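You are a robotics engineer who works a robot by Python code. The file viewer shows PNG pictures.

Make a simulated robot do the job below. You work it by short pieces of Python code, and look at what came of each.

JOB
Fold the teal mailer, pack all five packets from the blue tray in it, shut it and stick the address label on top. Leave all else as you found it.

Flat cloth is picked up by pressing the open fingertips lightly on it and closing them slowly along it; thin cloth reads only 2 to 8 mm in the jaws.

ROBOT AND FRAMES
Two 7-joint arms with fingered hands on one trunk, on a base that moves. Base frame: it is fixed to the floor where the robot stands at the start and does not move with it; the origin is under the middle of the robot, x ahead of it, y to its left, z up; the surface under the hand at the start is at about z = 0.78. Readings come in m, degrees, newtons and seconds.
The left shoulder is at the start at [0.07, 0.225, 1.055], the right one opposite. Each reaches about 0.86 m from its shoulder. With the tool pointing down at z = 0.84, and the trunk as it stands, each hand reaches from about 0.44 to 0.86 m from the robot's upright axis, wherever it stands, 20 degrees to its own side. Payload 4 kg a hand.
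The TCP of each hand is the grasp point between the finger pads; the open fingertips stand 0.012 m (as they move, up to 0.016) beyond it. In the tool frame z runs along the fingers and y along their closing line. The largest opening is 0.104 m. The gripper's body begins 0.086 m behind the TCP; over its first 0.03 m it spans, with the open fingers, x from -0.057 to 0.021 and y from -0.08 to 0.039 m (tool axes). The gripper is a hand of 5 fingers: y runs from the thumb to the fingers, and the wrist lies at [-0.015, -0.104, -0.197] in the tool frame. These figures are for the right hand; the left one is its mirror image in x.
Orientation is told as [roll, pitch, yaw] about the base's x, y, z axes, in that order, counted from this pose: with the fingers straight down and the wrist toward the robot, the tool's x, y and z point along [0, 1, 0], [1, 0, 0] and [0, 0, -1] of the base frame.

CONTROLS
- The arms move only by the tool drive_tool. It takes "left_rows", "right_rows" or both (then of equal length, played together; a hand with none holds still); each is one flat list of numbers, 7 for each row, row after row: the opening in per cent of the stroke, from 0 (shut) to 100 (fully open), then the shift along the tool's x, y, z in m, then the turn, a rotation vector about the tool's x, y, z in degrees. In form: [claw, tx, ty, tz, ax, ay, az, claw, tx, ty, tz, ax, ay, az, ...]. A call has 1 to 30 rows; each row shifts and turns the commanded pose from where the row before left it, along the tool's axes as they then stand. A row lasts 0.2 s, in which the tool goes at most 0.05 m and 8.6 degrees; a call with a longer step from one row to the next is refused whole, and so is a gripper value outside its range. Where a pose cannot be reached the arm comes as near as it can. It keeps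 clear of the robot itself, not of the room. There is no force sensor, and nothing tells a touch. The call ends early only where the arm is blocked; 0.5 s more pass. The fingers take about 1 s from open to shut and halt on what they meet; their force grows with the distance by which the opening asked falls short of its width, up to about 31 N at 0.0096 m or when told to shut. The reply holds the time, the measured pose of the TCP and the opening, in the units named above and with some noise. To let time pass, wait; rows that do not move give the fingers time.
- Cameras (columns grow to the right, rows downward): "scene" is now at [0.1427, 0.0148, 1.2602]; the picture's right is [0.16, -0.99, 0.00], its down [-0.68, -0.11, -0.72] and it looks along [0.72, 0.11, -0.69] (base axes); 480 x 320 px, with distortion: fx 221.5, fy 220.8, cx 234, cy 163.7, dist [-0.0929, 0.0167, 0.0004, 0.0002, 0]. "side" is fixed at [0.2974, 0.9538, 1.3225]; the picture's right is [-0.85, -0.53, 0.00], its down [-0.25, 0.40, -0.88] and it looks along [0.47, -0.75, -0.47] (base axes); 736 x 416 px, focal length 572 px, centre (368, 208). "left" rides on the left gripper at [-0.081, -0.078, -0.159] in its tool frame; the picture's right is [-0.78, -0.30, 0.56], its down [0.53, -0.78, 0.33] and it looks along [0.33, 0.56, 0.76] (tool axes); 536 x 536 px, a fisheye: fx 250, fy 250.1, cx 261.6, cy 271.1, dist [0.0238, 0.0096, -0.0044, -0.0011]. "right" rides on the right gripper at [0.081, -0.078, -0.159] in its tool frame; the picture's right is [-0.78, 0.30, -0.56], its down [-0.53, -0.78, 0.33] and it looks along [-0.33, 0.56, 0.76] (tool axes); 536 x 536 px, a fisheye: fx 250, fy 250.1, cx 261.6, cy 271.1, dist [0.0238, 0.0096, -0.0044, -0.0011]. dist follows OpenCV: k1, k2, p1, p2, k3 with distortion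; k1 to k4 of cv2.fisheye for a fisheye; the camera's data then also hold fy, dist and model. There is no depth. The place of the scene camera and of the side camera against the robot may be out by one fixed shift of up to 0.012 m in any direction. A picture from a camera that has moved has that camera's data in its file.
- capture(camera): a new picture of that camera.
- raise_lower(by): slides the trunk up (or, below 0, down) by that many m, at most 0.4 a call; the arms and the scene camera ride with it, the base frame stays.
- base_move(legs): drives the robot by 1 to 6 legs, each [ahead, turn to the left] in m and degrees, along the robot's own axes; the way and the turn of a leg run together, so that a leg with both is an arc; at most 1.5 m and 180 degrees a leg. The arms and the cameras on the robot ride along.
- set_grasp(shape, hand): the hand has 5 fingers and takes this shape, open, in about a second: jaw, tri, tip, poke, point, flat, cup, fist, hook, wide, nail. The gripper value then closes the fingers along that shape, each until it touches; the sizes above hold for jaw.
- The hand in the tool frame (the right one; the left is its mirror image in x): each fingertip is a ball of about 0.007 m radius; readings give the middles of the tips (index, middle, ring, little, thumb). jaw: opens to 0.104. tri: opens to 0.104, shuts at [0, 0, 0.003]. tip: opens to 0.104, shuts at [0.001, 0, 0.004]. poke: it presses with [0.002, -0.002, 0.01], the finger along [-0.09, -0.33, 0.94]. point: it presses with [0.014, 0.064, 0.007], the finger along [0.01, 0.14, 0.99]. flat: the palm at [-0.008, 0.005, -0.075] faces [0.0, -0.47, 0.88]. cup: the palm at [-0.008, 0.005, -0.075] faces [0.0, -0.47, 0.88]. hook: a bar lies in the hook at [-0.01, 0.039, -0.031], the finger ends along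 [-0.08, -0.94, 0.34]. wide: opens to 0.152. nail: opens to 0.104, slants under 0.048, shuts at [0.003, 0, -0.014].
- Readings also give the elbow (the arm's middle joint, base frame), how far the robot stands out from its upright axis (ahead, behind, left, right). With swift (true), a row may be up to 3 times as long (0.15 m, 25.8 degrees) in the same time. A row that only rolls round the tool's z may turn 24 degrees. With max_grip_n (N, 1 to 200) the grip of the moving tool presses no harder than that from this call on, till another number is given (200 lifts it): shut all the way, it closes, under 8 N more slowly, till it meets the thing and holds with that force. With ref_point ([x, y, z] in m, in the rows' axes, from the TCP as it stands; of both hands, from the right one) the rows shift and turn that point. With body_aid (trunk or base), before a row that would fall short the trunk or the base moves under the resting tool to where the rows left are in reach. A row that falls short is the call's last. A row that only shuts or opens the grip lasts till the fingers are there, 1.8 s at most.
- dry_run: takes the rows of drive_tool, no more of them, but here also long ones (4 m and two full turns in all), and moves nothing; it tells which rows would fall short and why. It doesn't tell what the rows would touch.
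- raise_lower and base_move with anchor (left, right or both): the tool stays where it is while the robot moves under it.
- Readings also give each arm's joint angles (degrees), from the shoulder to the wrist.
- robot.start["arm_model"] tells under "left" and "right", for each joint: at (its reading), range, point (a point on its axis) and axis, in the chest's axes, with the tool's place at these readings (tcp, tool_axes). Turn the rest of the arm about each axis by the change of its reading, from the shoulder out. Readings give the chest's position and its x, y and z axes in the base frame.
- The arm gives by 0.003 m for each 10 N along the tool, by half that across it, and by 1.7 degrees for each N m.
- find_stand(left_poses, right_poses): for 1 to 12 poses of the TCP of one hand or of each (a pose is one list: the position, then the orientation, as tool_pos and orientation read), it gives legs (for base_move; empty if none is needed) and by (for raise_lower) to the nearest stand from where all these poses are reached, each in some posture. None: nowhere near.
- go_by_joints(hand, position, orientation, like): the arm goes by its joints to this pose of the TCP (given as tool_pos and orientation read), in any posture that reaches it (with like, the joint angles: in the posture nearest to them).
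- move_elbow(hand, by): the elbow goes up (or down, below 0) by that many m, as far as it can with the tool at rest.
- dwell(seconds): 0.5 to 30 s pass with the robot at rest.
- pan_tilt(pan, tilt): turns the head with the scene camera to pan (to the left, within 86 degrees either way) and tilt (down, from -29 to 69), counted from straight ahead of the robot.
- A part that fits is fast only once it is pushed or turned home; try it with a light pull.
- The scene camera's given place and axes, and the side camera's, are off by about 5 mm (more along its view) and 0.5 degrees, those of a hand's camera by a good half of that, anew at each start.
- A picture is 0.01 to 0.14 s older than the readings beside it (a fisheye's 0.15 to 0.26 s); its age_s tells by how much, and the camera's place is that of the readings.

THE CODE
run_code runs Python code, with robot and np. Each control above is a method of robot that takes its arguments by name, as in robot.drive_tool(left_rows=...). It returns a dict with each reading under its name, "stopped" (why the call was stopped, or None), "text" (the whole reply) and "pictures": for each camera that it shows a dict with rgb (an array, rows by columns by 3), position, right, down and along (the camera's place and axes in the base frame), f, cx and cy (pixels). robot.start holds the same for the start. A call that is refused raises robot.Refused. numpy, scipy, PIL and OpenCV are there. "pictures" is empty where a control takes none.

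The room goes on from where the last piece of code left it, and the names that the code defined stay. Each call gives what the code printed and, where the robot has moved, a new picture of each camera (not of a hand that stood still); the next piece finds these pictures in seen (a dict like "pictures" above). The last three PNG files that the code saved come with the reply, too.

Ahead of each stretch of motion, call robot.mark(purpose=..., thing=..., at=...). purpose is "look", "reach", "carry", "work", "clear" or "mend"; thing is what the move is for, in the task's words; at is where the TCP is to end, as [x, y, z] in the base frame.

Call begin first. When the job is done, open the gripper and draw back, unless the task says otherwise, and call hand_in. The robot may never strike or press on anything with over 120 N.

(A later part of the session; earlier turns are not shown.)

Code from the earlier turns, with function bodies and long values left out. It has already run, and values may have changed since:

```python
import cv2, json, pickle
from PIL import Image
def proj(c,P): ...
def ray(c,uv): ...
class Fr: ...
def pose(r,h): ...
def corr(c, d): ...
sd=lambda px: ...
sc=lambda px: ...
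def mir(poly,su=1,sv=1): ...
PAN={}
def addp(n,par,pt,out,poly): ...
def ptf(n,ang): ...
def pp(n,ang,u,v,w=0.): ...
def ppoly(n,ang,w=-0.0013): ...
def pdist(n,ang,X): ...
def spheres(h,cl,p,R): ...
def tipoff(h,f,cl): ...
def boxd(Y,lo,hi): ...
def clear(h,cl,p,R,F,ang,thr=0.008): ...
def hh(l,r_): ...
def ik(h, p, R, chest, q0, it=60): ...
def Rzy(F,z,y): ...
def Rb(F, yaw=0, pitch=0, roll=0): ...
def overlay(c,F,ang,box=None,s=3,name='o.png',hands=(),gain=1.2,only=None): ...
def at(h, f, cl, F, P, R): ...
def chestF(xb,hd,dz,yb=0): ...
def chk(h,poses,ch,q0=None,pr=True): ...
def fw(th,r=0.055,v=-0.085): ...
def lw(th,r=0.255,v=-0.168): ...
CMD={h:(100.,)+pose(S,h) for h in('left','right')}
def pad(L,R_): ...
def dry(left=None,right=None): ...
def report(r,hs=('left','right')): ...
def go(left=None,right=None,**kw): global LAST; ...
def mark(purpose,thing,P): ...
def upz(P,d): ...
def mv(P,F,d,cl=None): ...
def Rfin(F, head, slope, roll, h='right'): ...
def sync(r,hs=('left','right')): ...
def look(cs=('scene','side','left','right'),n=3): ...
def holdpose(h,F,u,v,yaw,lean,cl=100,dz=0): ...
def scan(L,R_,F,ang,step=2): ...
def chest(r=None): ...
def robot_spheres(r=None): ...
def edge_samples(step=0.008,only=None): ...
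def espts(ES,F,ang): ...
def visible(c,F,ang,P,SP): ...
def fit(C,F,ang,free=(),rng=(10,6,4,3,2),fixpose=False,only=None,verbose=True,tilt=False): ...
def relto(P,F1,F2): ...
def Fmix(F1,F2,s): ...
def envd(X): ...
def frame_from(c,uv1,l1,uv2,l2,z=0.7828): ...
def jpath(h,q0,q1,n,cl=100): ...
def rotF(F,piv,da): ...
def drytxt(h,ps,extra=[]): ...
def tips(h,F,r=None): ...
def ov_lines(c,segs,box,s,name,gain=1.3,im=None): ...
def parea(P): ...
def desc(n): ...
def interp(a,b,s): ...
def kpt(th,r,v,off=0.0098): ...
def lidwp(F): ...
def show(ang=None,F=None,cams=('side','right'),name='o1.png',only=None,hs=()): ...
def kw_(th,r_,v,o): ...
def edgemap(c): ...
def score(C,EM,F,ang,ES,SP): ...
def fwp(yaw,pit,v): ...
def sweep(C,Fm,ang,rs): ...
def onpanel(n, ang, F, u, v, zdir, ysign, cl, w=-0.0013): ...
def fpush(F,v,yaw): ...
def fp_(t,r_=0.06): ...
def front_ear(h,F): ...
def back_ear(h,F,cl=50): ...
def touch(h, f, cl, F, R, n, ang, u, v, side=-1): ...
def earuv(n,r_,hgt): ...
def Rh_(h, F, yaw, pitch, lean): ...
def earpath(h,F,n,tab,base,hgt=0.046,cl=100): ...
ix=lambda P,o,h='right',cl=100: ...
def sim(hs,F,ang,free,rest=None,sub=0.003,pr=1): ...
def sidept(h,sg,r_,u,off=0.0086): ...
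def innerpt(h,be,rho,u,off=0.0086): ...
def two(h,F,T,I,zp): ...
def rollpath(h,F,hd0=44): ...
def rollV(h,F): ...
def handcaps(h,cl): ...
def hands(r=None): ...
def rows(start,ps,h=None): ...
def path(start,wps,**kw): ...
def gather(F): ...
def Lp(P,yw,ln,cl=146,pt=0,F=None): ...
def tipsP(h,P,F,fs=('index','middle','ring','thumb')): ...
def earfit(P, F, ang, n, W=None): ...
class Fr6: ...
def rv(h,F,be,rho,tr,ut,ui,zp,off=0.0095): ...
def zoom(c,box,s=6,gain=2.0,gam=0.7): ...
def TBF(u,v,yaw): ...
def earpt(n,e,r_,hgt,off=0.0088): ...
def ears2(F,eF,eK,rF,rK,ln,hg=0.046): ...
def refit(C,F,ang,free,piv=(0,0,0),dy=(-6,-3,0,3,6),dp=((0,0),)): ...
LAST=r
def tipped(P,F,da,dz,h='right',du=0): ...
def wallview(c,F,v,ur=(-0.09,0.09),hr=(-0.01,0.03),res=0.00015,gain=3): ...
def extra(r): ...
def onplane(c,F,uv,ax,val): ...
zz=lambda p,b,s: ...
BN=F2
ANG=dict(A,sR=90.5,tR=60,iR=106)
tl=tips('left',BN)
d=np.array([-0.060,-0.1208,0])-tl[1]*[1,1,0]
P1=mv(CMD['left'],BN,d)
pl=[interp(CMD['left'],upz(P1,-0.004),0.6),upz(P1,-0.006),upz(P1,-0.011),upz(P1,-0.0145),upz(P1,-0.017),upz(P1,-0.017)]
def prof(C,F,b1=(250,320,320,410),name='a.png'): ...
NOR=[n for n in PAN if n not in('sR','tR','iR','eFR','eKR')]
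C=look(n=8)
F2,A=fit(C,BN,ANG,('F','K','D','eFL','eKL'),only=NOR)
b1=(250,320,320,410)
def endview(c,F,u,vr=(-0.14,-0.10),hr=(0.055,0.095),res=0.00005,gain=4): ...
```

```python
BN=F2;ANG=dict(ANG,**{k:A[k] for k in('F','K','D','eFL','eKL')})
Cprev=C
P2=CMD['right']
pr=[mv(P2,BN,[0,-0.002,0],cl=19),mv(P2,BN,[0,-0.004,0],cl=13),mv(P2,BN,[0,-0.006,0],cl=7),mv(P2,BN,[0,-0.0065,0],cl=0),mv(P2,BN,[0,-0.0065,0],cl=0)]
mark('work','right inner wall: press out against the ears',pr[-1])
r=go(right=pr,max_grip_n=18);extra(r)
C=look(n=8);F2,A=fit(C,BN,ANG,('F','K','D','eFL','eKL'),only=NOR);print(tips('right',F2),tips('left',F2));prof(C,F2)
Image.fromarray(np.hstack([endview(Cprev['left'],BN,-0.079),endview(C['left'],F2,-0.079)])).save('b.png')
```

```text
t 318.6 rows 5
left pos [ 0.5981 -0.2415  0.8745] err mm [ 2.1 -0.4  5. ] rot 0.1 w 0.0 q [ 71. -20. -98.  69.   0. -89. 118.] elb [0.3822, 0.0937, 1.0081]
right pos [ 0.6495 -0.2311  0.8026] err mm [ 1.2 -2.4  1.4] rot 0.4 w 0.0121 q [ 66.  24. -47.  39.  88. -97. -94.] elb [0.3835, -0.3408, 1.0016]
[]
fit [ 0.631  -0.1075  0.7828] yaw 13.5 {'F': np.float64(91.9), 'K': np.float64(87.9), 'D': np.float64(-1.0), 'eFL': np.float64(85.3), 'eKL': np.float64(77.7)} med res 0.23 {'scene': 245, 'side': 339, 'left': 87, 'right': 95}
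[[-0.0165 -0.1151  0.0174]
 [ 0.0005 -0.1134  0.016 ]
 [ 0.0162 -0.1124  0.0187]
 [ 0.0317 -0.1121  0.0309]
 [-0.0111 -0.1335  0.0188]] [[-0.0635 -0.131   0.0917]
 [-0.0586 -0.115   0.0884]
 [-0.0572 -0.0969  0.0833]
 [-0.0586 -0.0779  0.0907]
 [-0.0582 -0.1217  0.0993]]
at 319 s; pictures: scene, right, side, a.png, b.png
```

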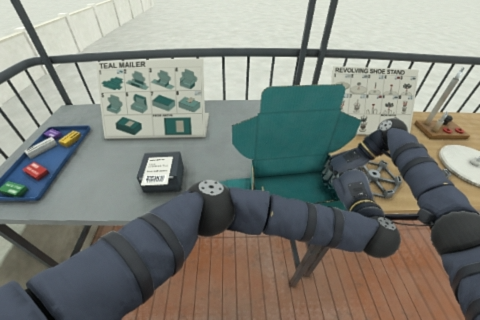

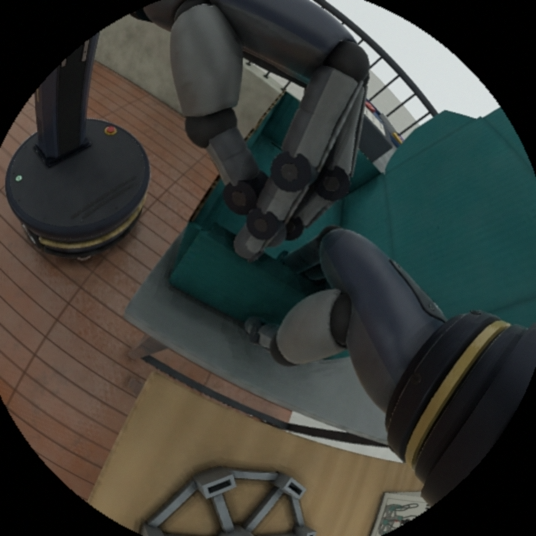

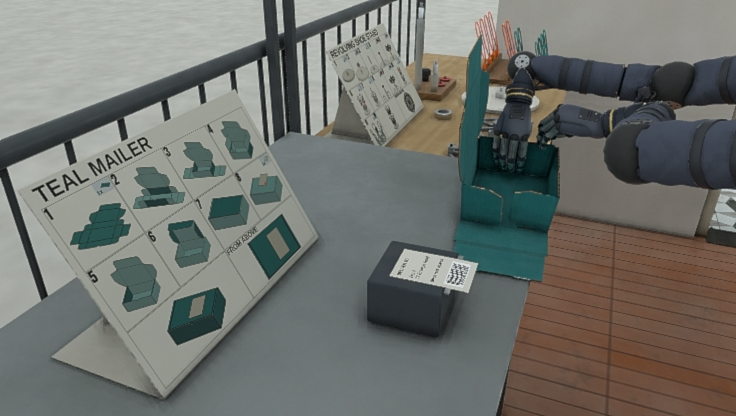

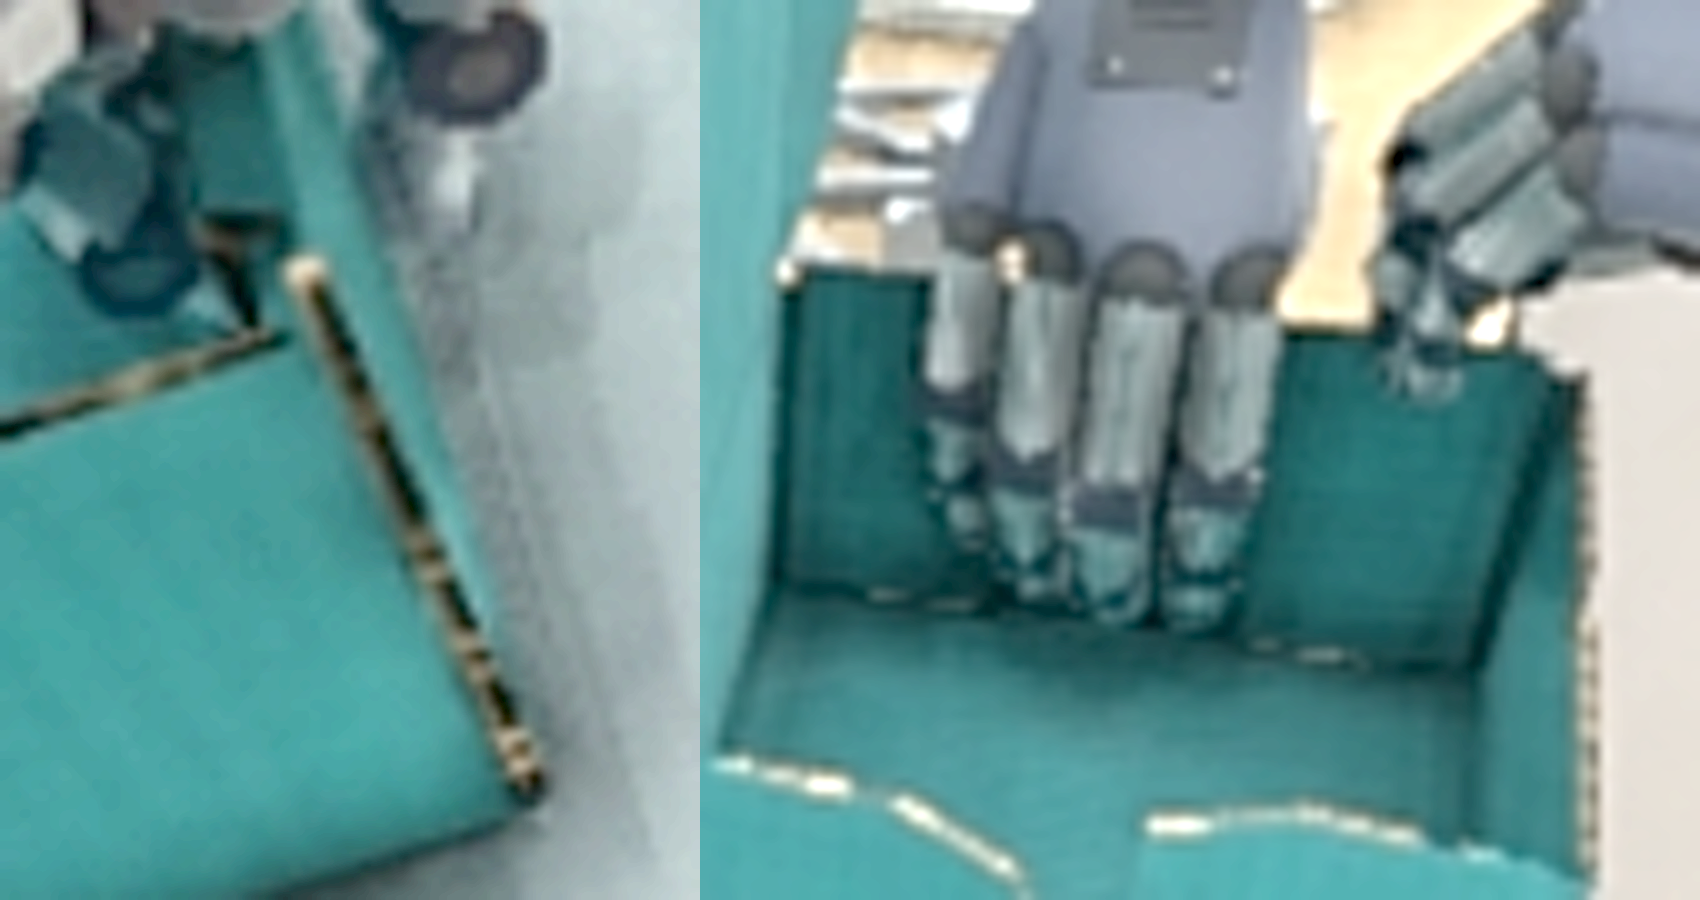

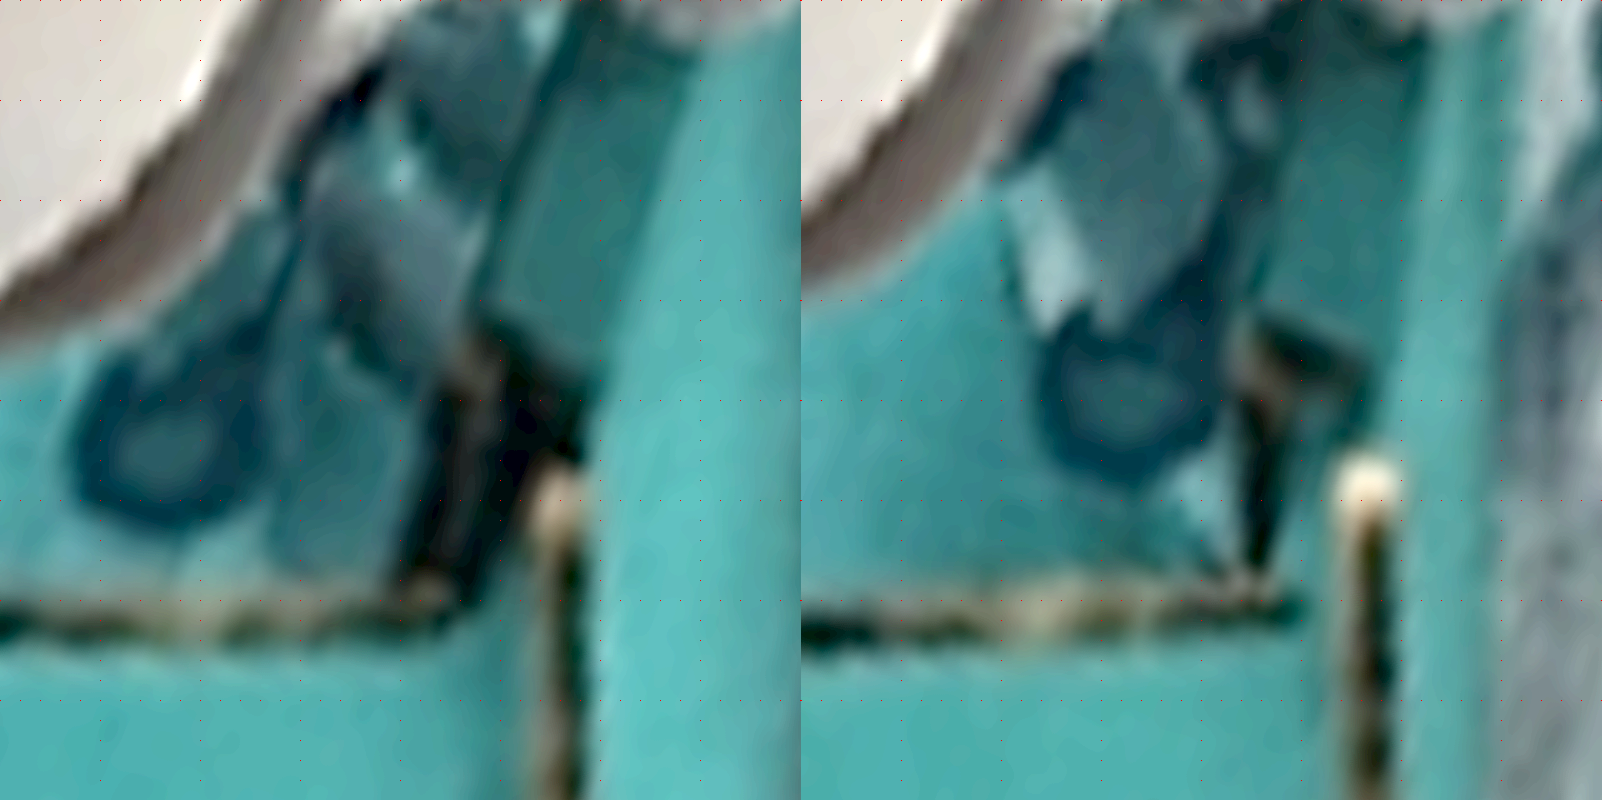

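```python
def refit2(C,F,ang,dy=(-6,8),piv=(-0.06,-0.12,0),free=('F','K','D','eFL','eKL'),only=None):
    EM={k:edgemap(c) for k,c in C.items()};SP=robot_spheres();ES=edge_samples(0.008,only=only);res=[]
    for d in np.arange(dy[0],dy[-1]+0.1,0.75):
        for du in(-0.004,0,0.004):
            G=rotF(Fr(F.w([du,0,0]),F.yaw),np.array(piv,float),d);res.append((score(C,EM,G,ang,ES,SP),d,du,G))
    res.sort(key=lambda t:-t[0]);print([(int(r[0]),)+tuple(np.round(r[1:3],3).tolist()) for r in res[:3]])
    return fit(C,res[0][3],ang,free=free,only=only)
BN,A=refit2(C,BN,ANG,dy=(0,10),only=NOR);print(tips('left',BN)[1],tips('right',BN)[[0,4]])
Cprev=C
r=go(right=[CMD['right']],max_grip_n=6)
P1=CMD['left']
mark('work','right inner wall: press its top down',upz(P1,-0.007))
r=go(left=[upz(P1,-0.0035),upz(P1,-0.007),upz(P1,-0.007),upz(P1,-0.007)]);extra(r)
C=look(n=8);F2,A=fit(C,BN,A,('F','K','D','eFL','eKL'),only=NOR);print(tips('right',F2),tips('left',F2));prof(C,F2)
Image.fromarray(np.hstack([endview(Cprev['left'],BN,-0.079),endview(C['left'],F2,-0.079)])).save('b.png')
```

```text
[(483, 5.25, -0.004), (479, 6.0, -0.004), (474, 6.0, 0.0)]
fit [ 0.6257 -0.1053  0.7828] yaw 16.1 {'F': np.float64(83.9), 'K': np.float64(91.0), 'D': np.float64(-5.2), 'eFL': np.float64(92.9), 'eKL': np.float64(83.8)} med res 0.12 {'scene': 232, 'side': 423, 'left': 149, 'right': 113}
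[-0.0591 -0.1158  0.0884] [[-0.0171 -0.1178  0.0174]
 [-0.0125 -0.1364  0.0188]]
t 319.3 rows 1
left pos [ 0.5984 -0.2414  0.8744] err mm [ 2.4 -0.3  4.9] rot 0.1 w 0.0 q [ 71. -20. -98.  69.   0. -88. 118.] elb [0.3822, 0.0937, 1.0081]
right pos [ 0.6496 -0.2308  0.8027] err mm [ 1.3 -2.1  1.5] rot 0.4 w 0.0123 q [ 66.  24. -47.  39.  88. -97. -94.] elb [0.3825, -0.3428, 1.0017]
t 320.0 rows 4
left pos [ 0.5975 -0.2416  0.8731] err mm [ 1.5 -0.5 10.6] rot 0.1 w 0.0 q [ 71. -20. -98.  69.   0. -88. 118.] elb [0.3817, 0.0927, 1.0116]
right pos [ 0.6495 -0.2309  0.8027] err mm [ 1.2 -2.2  1.5] rot 0.3 w 0.0098 q [ 66.  24. -47.  39.  88. -97. -94.] elb [0.3836, -0.344, 1.0023]
[]
fit [ 0.6276 -0.106   0.7828] yaw 15.3 {'F': np.float64(83.5), 'K': np.float64(91.4), 'D': np.float64(-6.6), 'eFL': np.float64(97.5), 'eKL': np.float64(82.6)} med res 0.20 {'scene': 241, 'side': 424, 'left': 149, 'right': 145}
[[-0.018  -0.1148  0.0174]
 [-0.0012 -0.1171  0.0161]
 [ 0.0154 -0.116   0.019 ]
 [ 0.0312 -0.1165  0.0307]
 [-0.0118 -0.1367  0.0182]] [[-0.0653 -0.1312  0.0904]
 [-0.0595 -0.1162  0.0861]
 [-0.0579 -0.0974  0.0818]
 [-0.0587 -0.0784  0.0892]
 [-0.0583 -0.1223  0.0985]]
at 320 s; pictures: scene, side, a.png, b.png
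```

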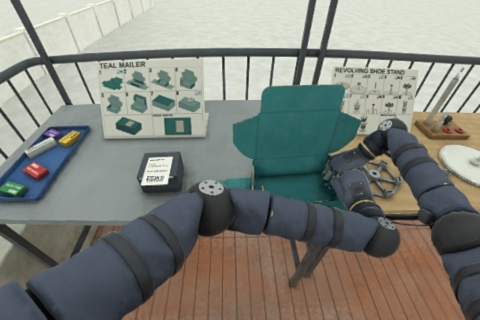

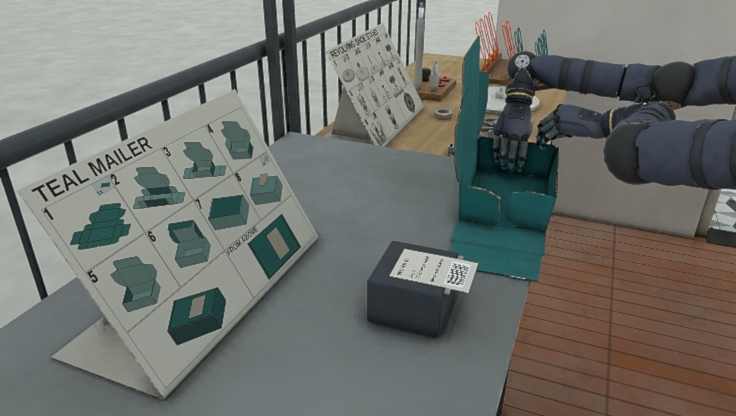

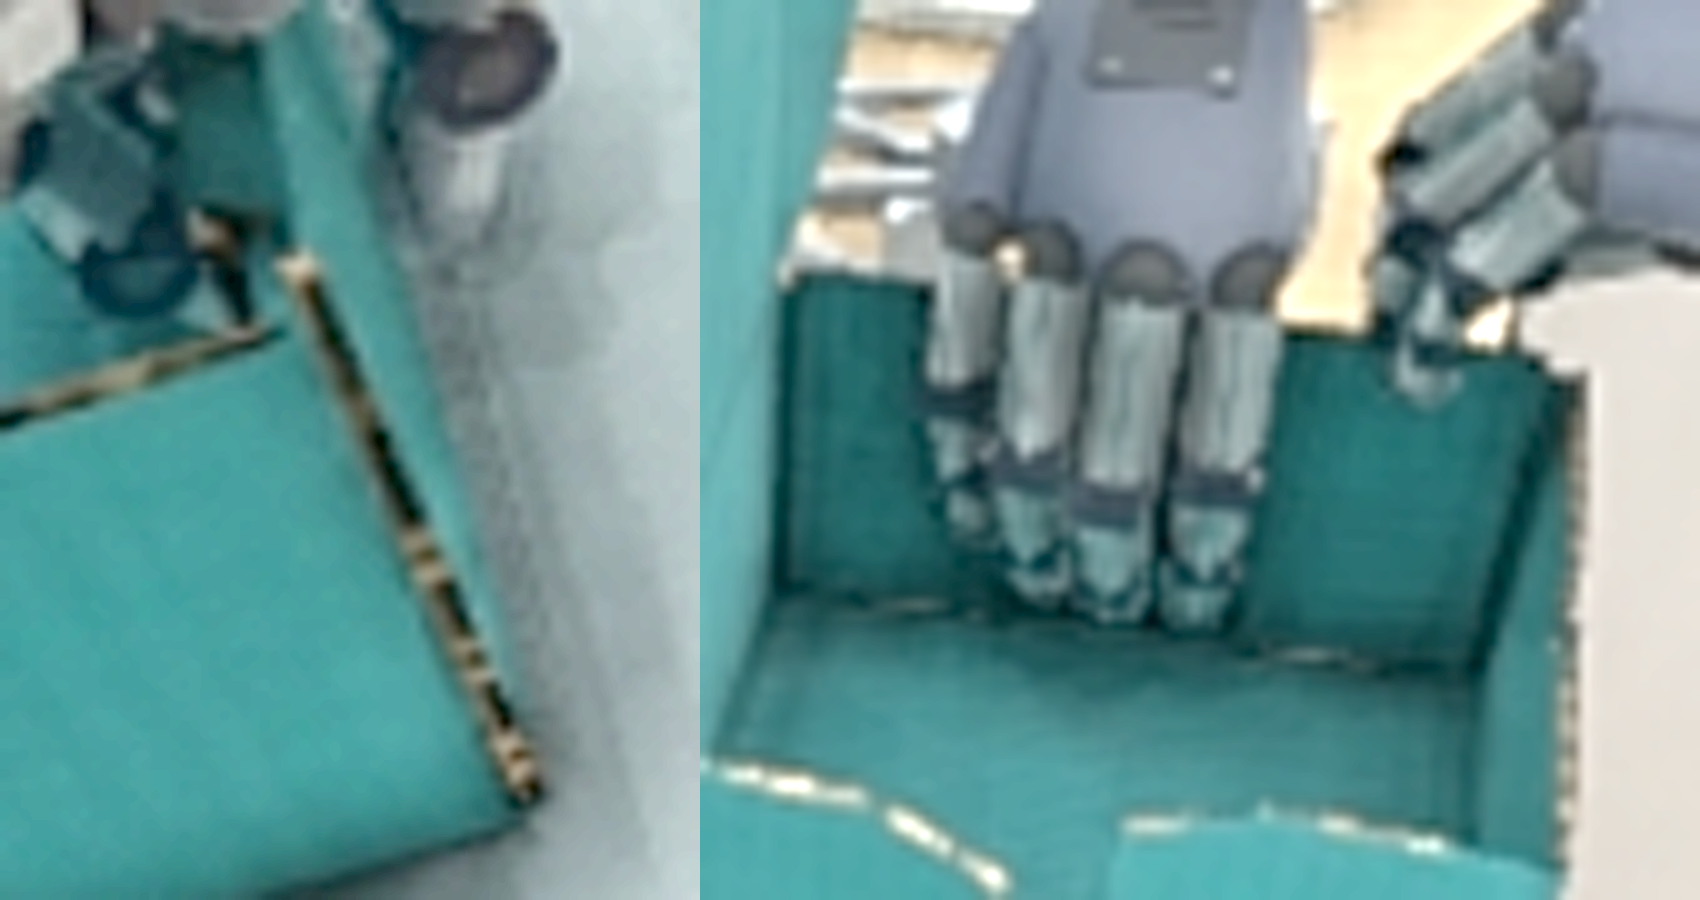

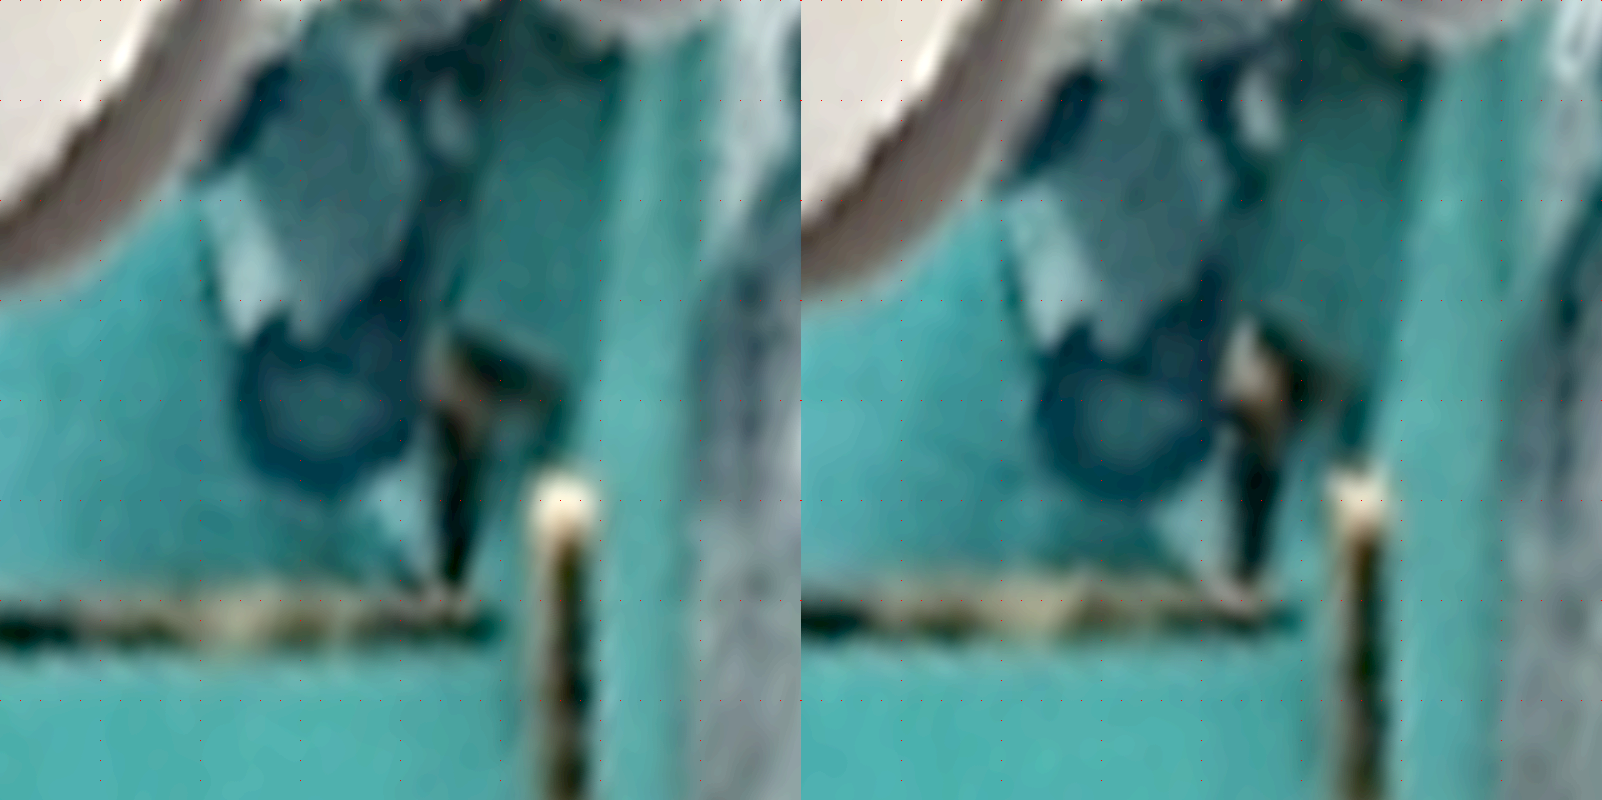

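```python
BN=F2;ANG=dict(ANG,**{k:A[k] for k in('F','K','D','eFL','eKL')});ANG.update(sR=90,tR=62,iR=117)
def segd(p,a,b):
    s=np.clip((p-a)@(b-a)/((b-a)@(b-a)),0,1);return np.linalg.norm(p-a-s*(b-a))
def camd(L,R_=None,el=None):
    R_=R_ or CMD['right'];el=np.array(LAST['right_elbow']) if el is None else el
    return round(segd(L[1]+L[2]@[-0.083,-0.083,-0.166],el,R_[1]+R_[2]@[-0.015,-0.104,-0.197]),3)
print(camd(CMD['left']), C['left']['position'])
p,R=pose(LAST,'left');FT=np.array(LAST['left_fingertips']);print(FT)
def atL(i,P,R): return (0,BN.w(P)-R@FT[i],R)
for yw,pt,ln in((0,33,23),(0,33,30),(0,40,30),(-8,40,25),(-8,45,25)):
    R_=Rb(BN,yw,pt,-ln);Q=atL(2,(-0.0885,-0.092,0.062),R_);Q2=atL(1,(-0.06,-0.1205,0.088),R_)
    print(yw,pt,ln,camd(Q),camd(Q2),hh(Q2,upz(CMD['right'],-0.010)),BN.l(Q[1]+FT@R_.T).round(3).tolist(),chk('left',[Q,Q2],chest(),LAST['left_joint angles'],pr=False))
```

```text
0.045 [ 0.4466 -0.3074  0.9819]
[[-0.0079 -0.0007  0.0028]
 [ 0.0084  0.0026  0.0037]
 [ 0.0276  0.0025  0.001 ]
 [ 0.0427  0.0068 -0.012 ]
 [-0.0011  0.01   -0.0031]]
0 33 23 0.057 0.042 ringT-palm 11 [[-0.098, -0.125, 0.071], [-0.091, -0.111, 0.066], [-0.088, -0.092, 0.062], [-0.088, -0.073, 0.069], [-0.09, -0.117, 0.079]] (array([ 71.3116, -18.8441, -98.5547,  70.2201,   0.4136, -85.6176, 117.0559]), array([0., 0.]))
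0 33 30 0.075 0.064 ringT-palm 9 [[-0.1, -0.124, 0.074], [-0.092, -0.11, 0.068], [-0.088, -0.092, 0.062], [-0.087, -0.072, 0.067], [-0.092, -0.115, 0.081]] (array([ 70.7207, -14.78  , -99.3449,  75.0264,  -3.4333, -81.6698, 122.5113]), array([0.0001, 0.    ]))
0 40 30 0.086 0.071 ringT-palm 10 [[-0.101, -0.124, 0.072], [-0.093, -0.11, 0.068], [-0.088, -0.092, 0.062], [-0.088, -0.072, 0.068], [-0.094, -0.115, 0.081]] (array([  70.6909,  -16.109 , -103.9843,   73.6243,   -8.7808,  -83.6616,  124.9355]), array([0.0001, 0.0001]))
-8 40 25 0.094 0.079 ringT-palm 8 [[-0.104, -0.123, 0.07], [-0.095, -0.11, 0.066], [-0.088, -0.092, 0.062], [-0.086, -0.073, 0.069], [-0.096, -0.115, 0.079]] (array([  72.5689,  -13.7682, -104.3052,   76.5535,   -6.9571,  -79.5592,  121.0477]), array([0.0001, 0.0001]))
-8 45 25 0.106 0.088 ringT-palm 8 [[-0.105, -0.123, 0.069], [-0.095, -0.11, 0.066], [-0.088, -0.092, 0.062], [-0.087, -0.073, 0.069], [-0.098, -0.115, 0.079]] (array([  72.3959,  -14.772 , -107.6491,   75.3861,  -11.1576,  -81.2446,  123.3299]), array([0.0001, 0.0001]))
at 320 s; pictures: none, as the robot has not moved
```

```python
P2=CMD['right']
mark('work','front wall: push upright so that its ear no longer props the strip',atL(2,(-0.089,-0.092,0.062),Rb(BN,0,38,-30)))
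r=go(right=[upz(P2,-0.005),upz(P2,-0.010),upz(P2,-0.0145)],max_grip_n=3)
RL=Rb(BN,0,38,-30);P1=CMD['left']
w=[upz(P1,0.019),atL(2,(-0.085,-0.095,0.094),RL),atL(2,(-0.107,-0.092,0.084),RL),atL(2,(-0.106,-0.092,0.064),RL)]
pl=path(P1,w,v=0.012,w=4)+[atL(2,(u,-0.092,0.062),RL) for u in(-0.099,-0.094,-0.0895,-0.0895)]
print(len(pl));r=go(left=pl)
Cprev=C
C=look(n=8);F2,A=fit(C,BN,dict(ANG,F=89),('F','K','D','eFL','eKL'),only=NOR);print(tips('right',F2),tips('left',F2))
Image.fromarray(np.hstack([zoom(C['right'],(170,190,260,280),10,2.5),zoom(C['side'],(470,110,570,200),10,2.0)])).save('a.png')
Image.fromarray(np.hstack([endview(C['right'],F2,-0.079,gain=2.5),endview(C['left'],F2,-0.079)])).save('b.png')
```

```text
t 321.0 rows 3
left pos [ 0.5966 -0.2413  0.8747] err mm [ 0.6 -0.2 12.2] rot 0.2 w 0.0 q [ 71. -20. -98.  68.   0. -88. 118.] elb [0.3817, 0.0927, 1.0116]
right pos [ 0.649  -0.23    0.7945] err mm [ 0.7 -1.3  7.8] rot 0.3 w 0.0106 q [ 66.  23. -47.  37.  88. -96. -96.] elb [0.3852, -0.3409, 0.9993]
12
t 323.5 rows 12
left pos [ 0.5591 -0.245   0.8659] err mm [-2.1 -1.2 11.1] rot 0.3 w 0.0 q [ 55. -14. -91.  79. -24. -85. 111.] elb [0.3527, 0.1273, 0.9346]
right pos [ 0.6495 -0.23    0.7948] err mm [ 1.2 -1.3  8.1] rot 0.4 w 0.0096 q [ 66.  23. -47.  37.  88. -96. -96.] elb [0.3866, -0.341, 0.9989]
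fit [ 0.629  -0.1066  0.7828] yaw 15.0 {'F': np.float64(87.9), 'K': np.float64(90.8), 'D': np.float64(-6.7), 'eFL': np.float64(95.2), 'eKL': np.float64(82.2)} med res 0.17 {'scene': 408, 'side': 428, 'left': 177, 'right': 165}
[[-0.0176 -0.1153  0.0081]
 [-0.001  -0.1145  0.0092]
 [ 0.0157 -0.1151  0.0112]
 [ 0.0303 -0.1142  0.0236]
 [-0.0129 -0.1363  0.009 ]] [[-0.1047 -0.1239  0.0838]
 [-0.096  -0.1096  0.0789]
 [-0.0957 -0.0922  0.0733]
 [-0.0934 -0.0728  0.0784]
 [-0.0974 -0.1151  0.0918]]
at 324 s; pictures: scene, right, left, side, a.png, b.png
```

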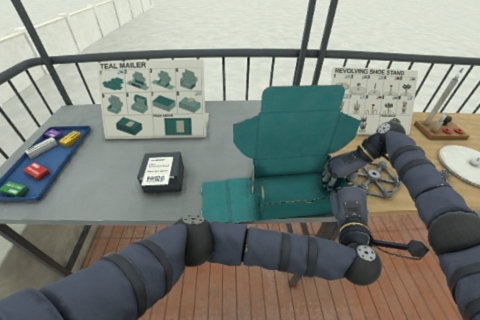

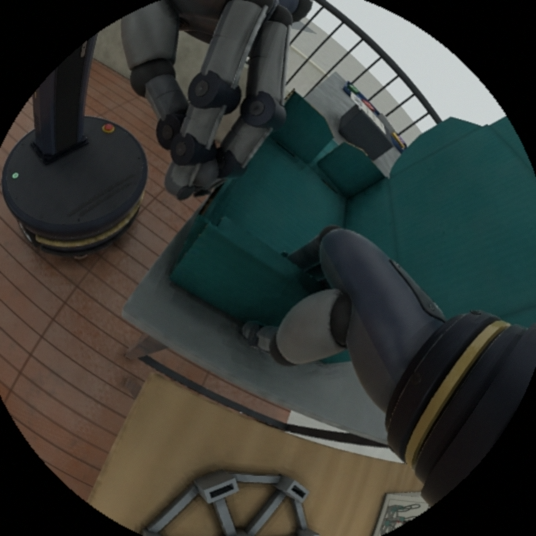

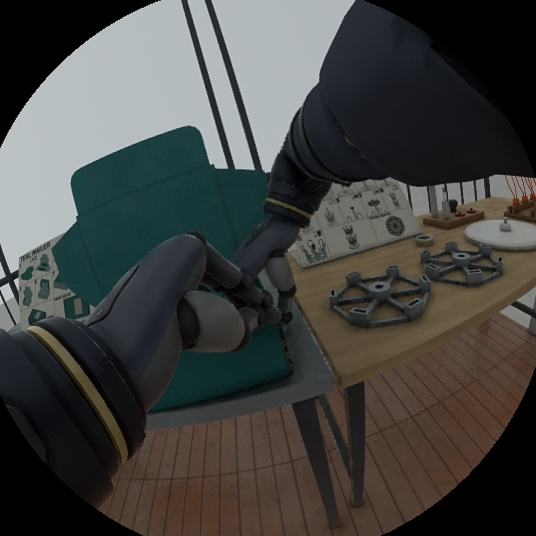

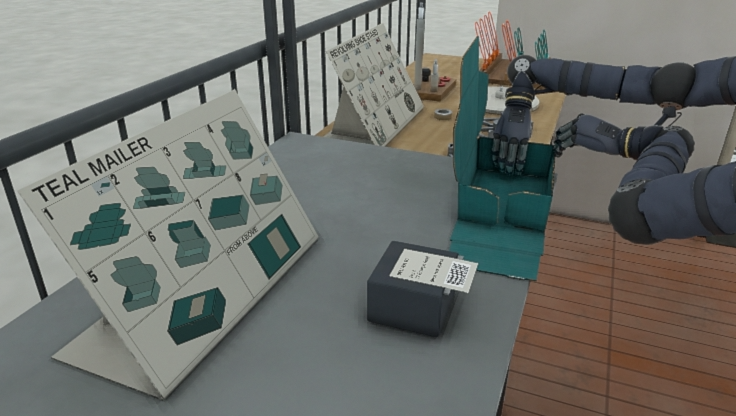

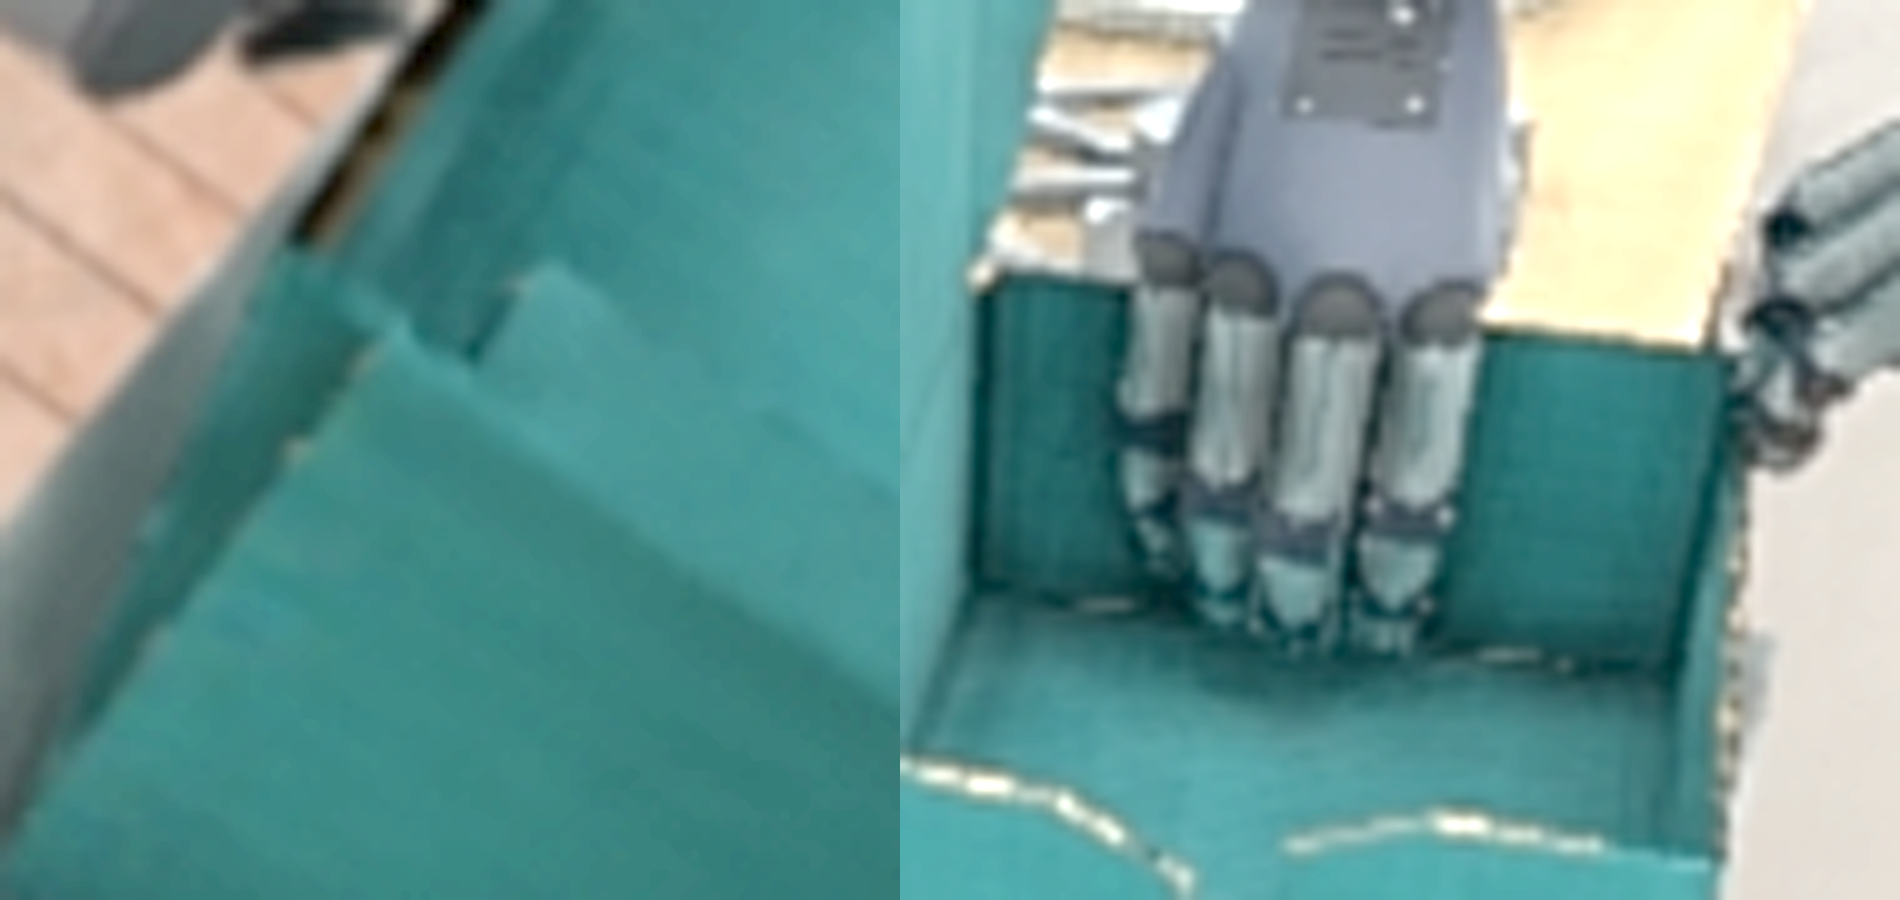

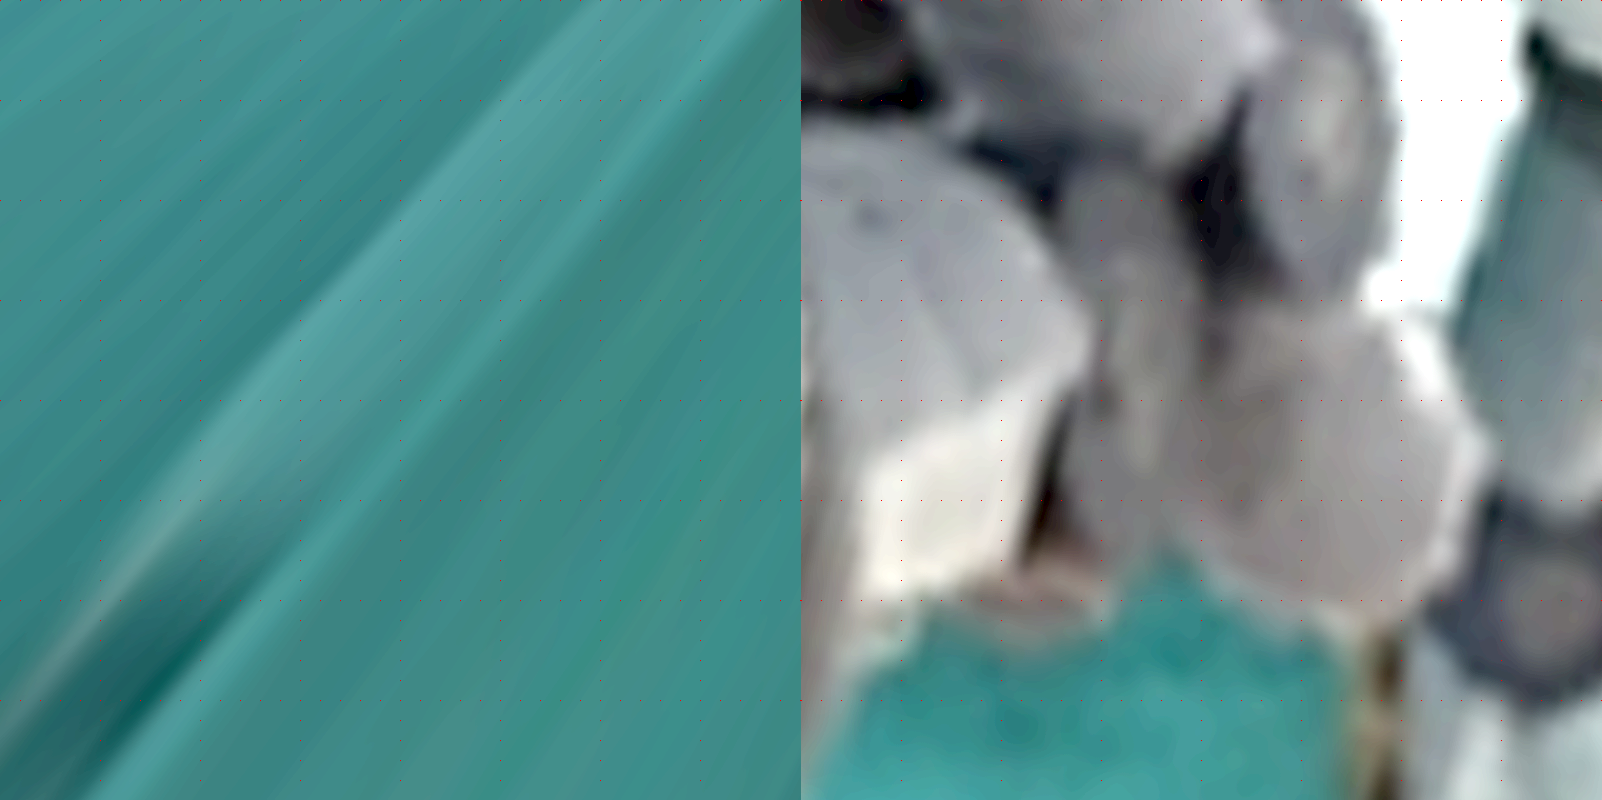

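```python
BN=F2;ANG=dict(ANG,**{k:A[k] for k in('F','K','D','eFL','eKL')})
P1=CMD['left'];P2=CMD['right']
r=go(left=[mv(P1,BN,[0.001,0,0.004]),mv(P1,BN,[0.002,0,0.008])])
r=go(right=[upz(P2,0.004),upz(P2,0.008),upz(P2,0.008)],max_grip_n=10)
C=look(n=4);F2,A=fit(C,BN,dict(ANG,F=90),('F','K','D','eFL','eKL'),only=NOR);print(tips('right',F2),tips('left',F2))
FT=np.array(LAST['left_fingertips'])
```

```text
t 324.3 rows 2
left pos [ 0.5639 -0.2442  0.8734] err mm [ 0.8 -0.9 10.6] rot 0.2 w 0.0 q [ 56. -14. -90.  80. -24. -85. 110.] elb [0.3585, 0.1249, 0.9369]
right pos [ 0.6497 -0.2292  0.7936] err mm [ 1.4 -0.5  6.9] rot 0.4 w 0.0096 q [ 66.  23. -47.  37.  88. -96. -96.] elb [0.3866, -0.341, 0.9989]
t 325.1 rows 3
left pos [ 0.5632 -0.2441  0.8747] err mm [ 0.1 -0.8 11.9] rot 0.3 w 0.0 q [ 56. -14. -90.  80. -24. -85. 110.] elb [0.3564, 0.1279, 0.9382]
right pos [ 0.6494 -0.2311  0.7962] err mm [ 1.1 -2.4  1.5] rot 0.2 w 0.0082 q [ 66.  24. -47.  38.  88. -96. -95.] elb [0.381, -0.3418, 1.0016]
fit [ 0.6301 -0.1063  0.7828] yaw 14.5 {'F': np.float64(89.2), 'K': np.float64(90.7), 'D': np.float64(-6.5), 'eFL': np.float64(97.4), 'eKL': np.float64(82.0)} med res 0.18 {'scene': 389, 'side': 431, 'left': 169, 'right': 166}
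[[-0.0182 -0.1165  0.0095]
 [-0.0015 -0.1157  0.0105]
 [ 0.0151 -0.1161  0.0123]
 [ 0.0307 -0.1151  0.0246]
 [-0.0125 -0.1366  0.0104]] [[-0.1007 -0.1249  0.0926]
 [-0.0921 -0.1105  0.0877]
 [-0.0932 -0.092   0.0819]
 [-0.0895 -0.0743  0.0876]
 [-0.0934 -0.116   0.1006]]
at 325 s; pictures: scene, left, side
```

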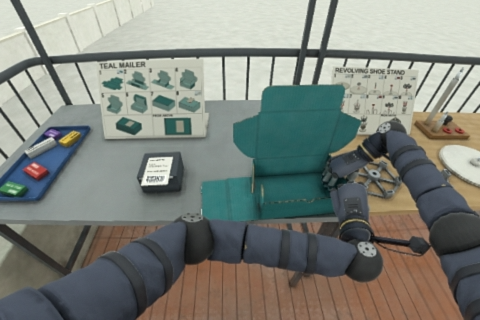

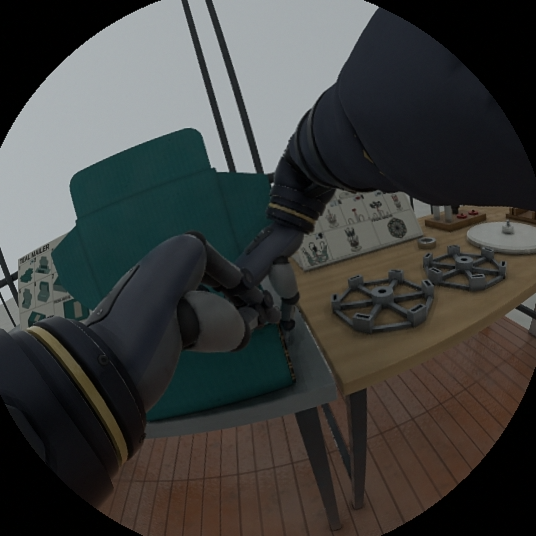

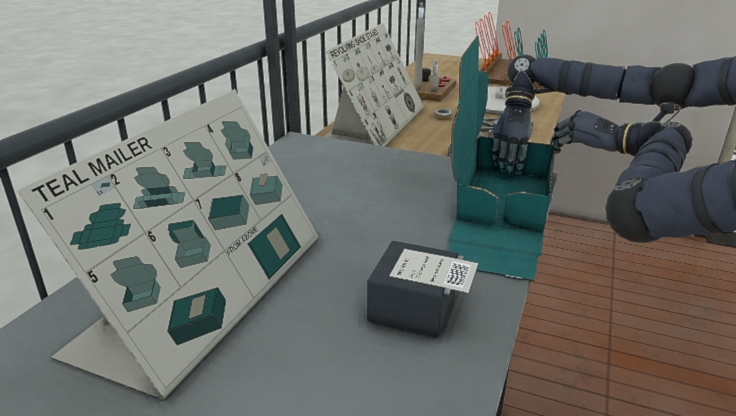

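```python
print(LAST['chest position'])
BN=F2;ANG=dict(ANG,**{k:A[k] for k in('F','K','D','eFL','eKL')})
def resync(h,off=(0.001,-0.0007,0.0012)):
    p,R=pose(LAST,h);CMD[h]=(CMD[h][0],p-np.array(off),CMD[h][2])
resync('left')
w=[atL(1,(-0.088,-0.112,0.099),RL),atL(1,(-0.066,-0.1215,0.099),RL),atL(1,(-0.062,-0.1215,0.091),RL)]
pl=path(CMD['left'],w,v=0.010,w=4)+[atL(1,(-0.061,-0.1215,h_),RL) for h_ in(0.086,0.082,0.078,0.078)]
mark('work','right inner wall: press its top down',pl[-1])
r=go(left=pl,max_grip_n=200);extra(r)
C=look(n=8);F2,A=fit(C,BN,ANG,('F','K','D','eFL','eKL'),only=NOR);print(tips('right',F2),tips('left',F2))
Image.fromarray(np.hstack([zoom(C['right'],(170,190,260,280),10,2.5),zoom(C['side'],(470,110,570,200),10,2.0)])).save('a.png')
Image.fromarray(endview(C['left'],F2,-0.079)).save('b.png')
```

```text
[0.0261, 0.0004, 1.1139]
t 327.3 rows 9
left pos [ 0.597  -0.2495  0.8729] err mm [ 1.  -2.6  7.9] rot 1.0 w 0.0 q [ 57. -15. -89.  72. -24. -78. 112.] elb [0.3624, 0.1175, 0.945]
right pos [ 0.6481 -0.2284  0.7946] err mm [-0.2  0.3 -0.1] rot 0.2 w 0.0069 q [ 66.  23. -47.  38.  88. -96. -95.] elb [0.381, -0.3418, 1.0016]
[]
fit [ 0.6319 -0.1046  0.7828] yaw 11.6 {'F': np.float64(89.2), 'K': np.float64(90.7), 'D': np.float64(-8.1), 'eFL': np.float64(95.5), 'eKL': np.float64(81.9)} med res 0.22 {'scene': 389, 'side': 407, 'left': 174, 'right': 141}
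[[-0.0159 -0.1137  0.0075]
 [ 0.0015 -0.1139  0.009 ]
 [ 0.018  -0.1146  0.0101]
 [ 0.0336 -0.1116  0.0231]
 [-0.0093 -0.1349  0.0092]] [[-0.0628 -0.1406  0.0908]
 [-0.0544 -0.1277  0.084 ]
 [-0.0566 -0.1107  0.0781]
 [-0.0582 -0.0917  0.0811]
 [-0.0586 -0.132   0.0962]]
at 345 s; pictures: scene, left, side, a.png, b.png
```

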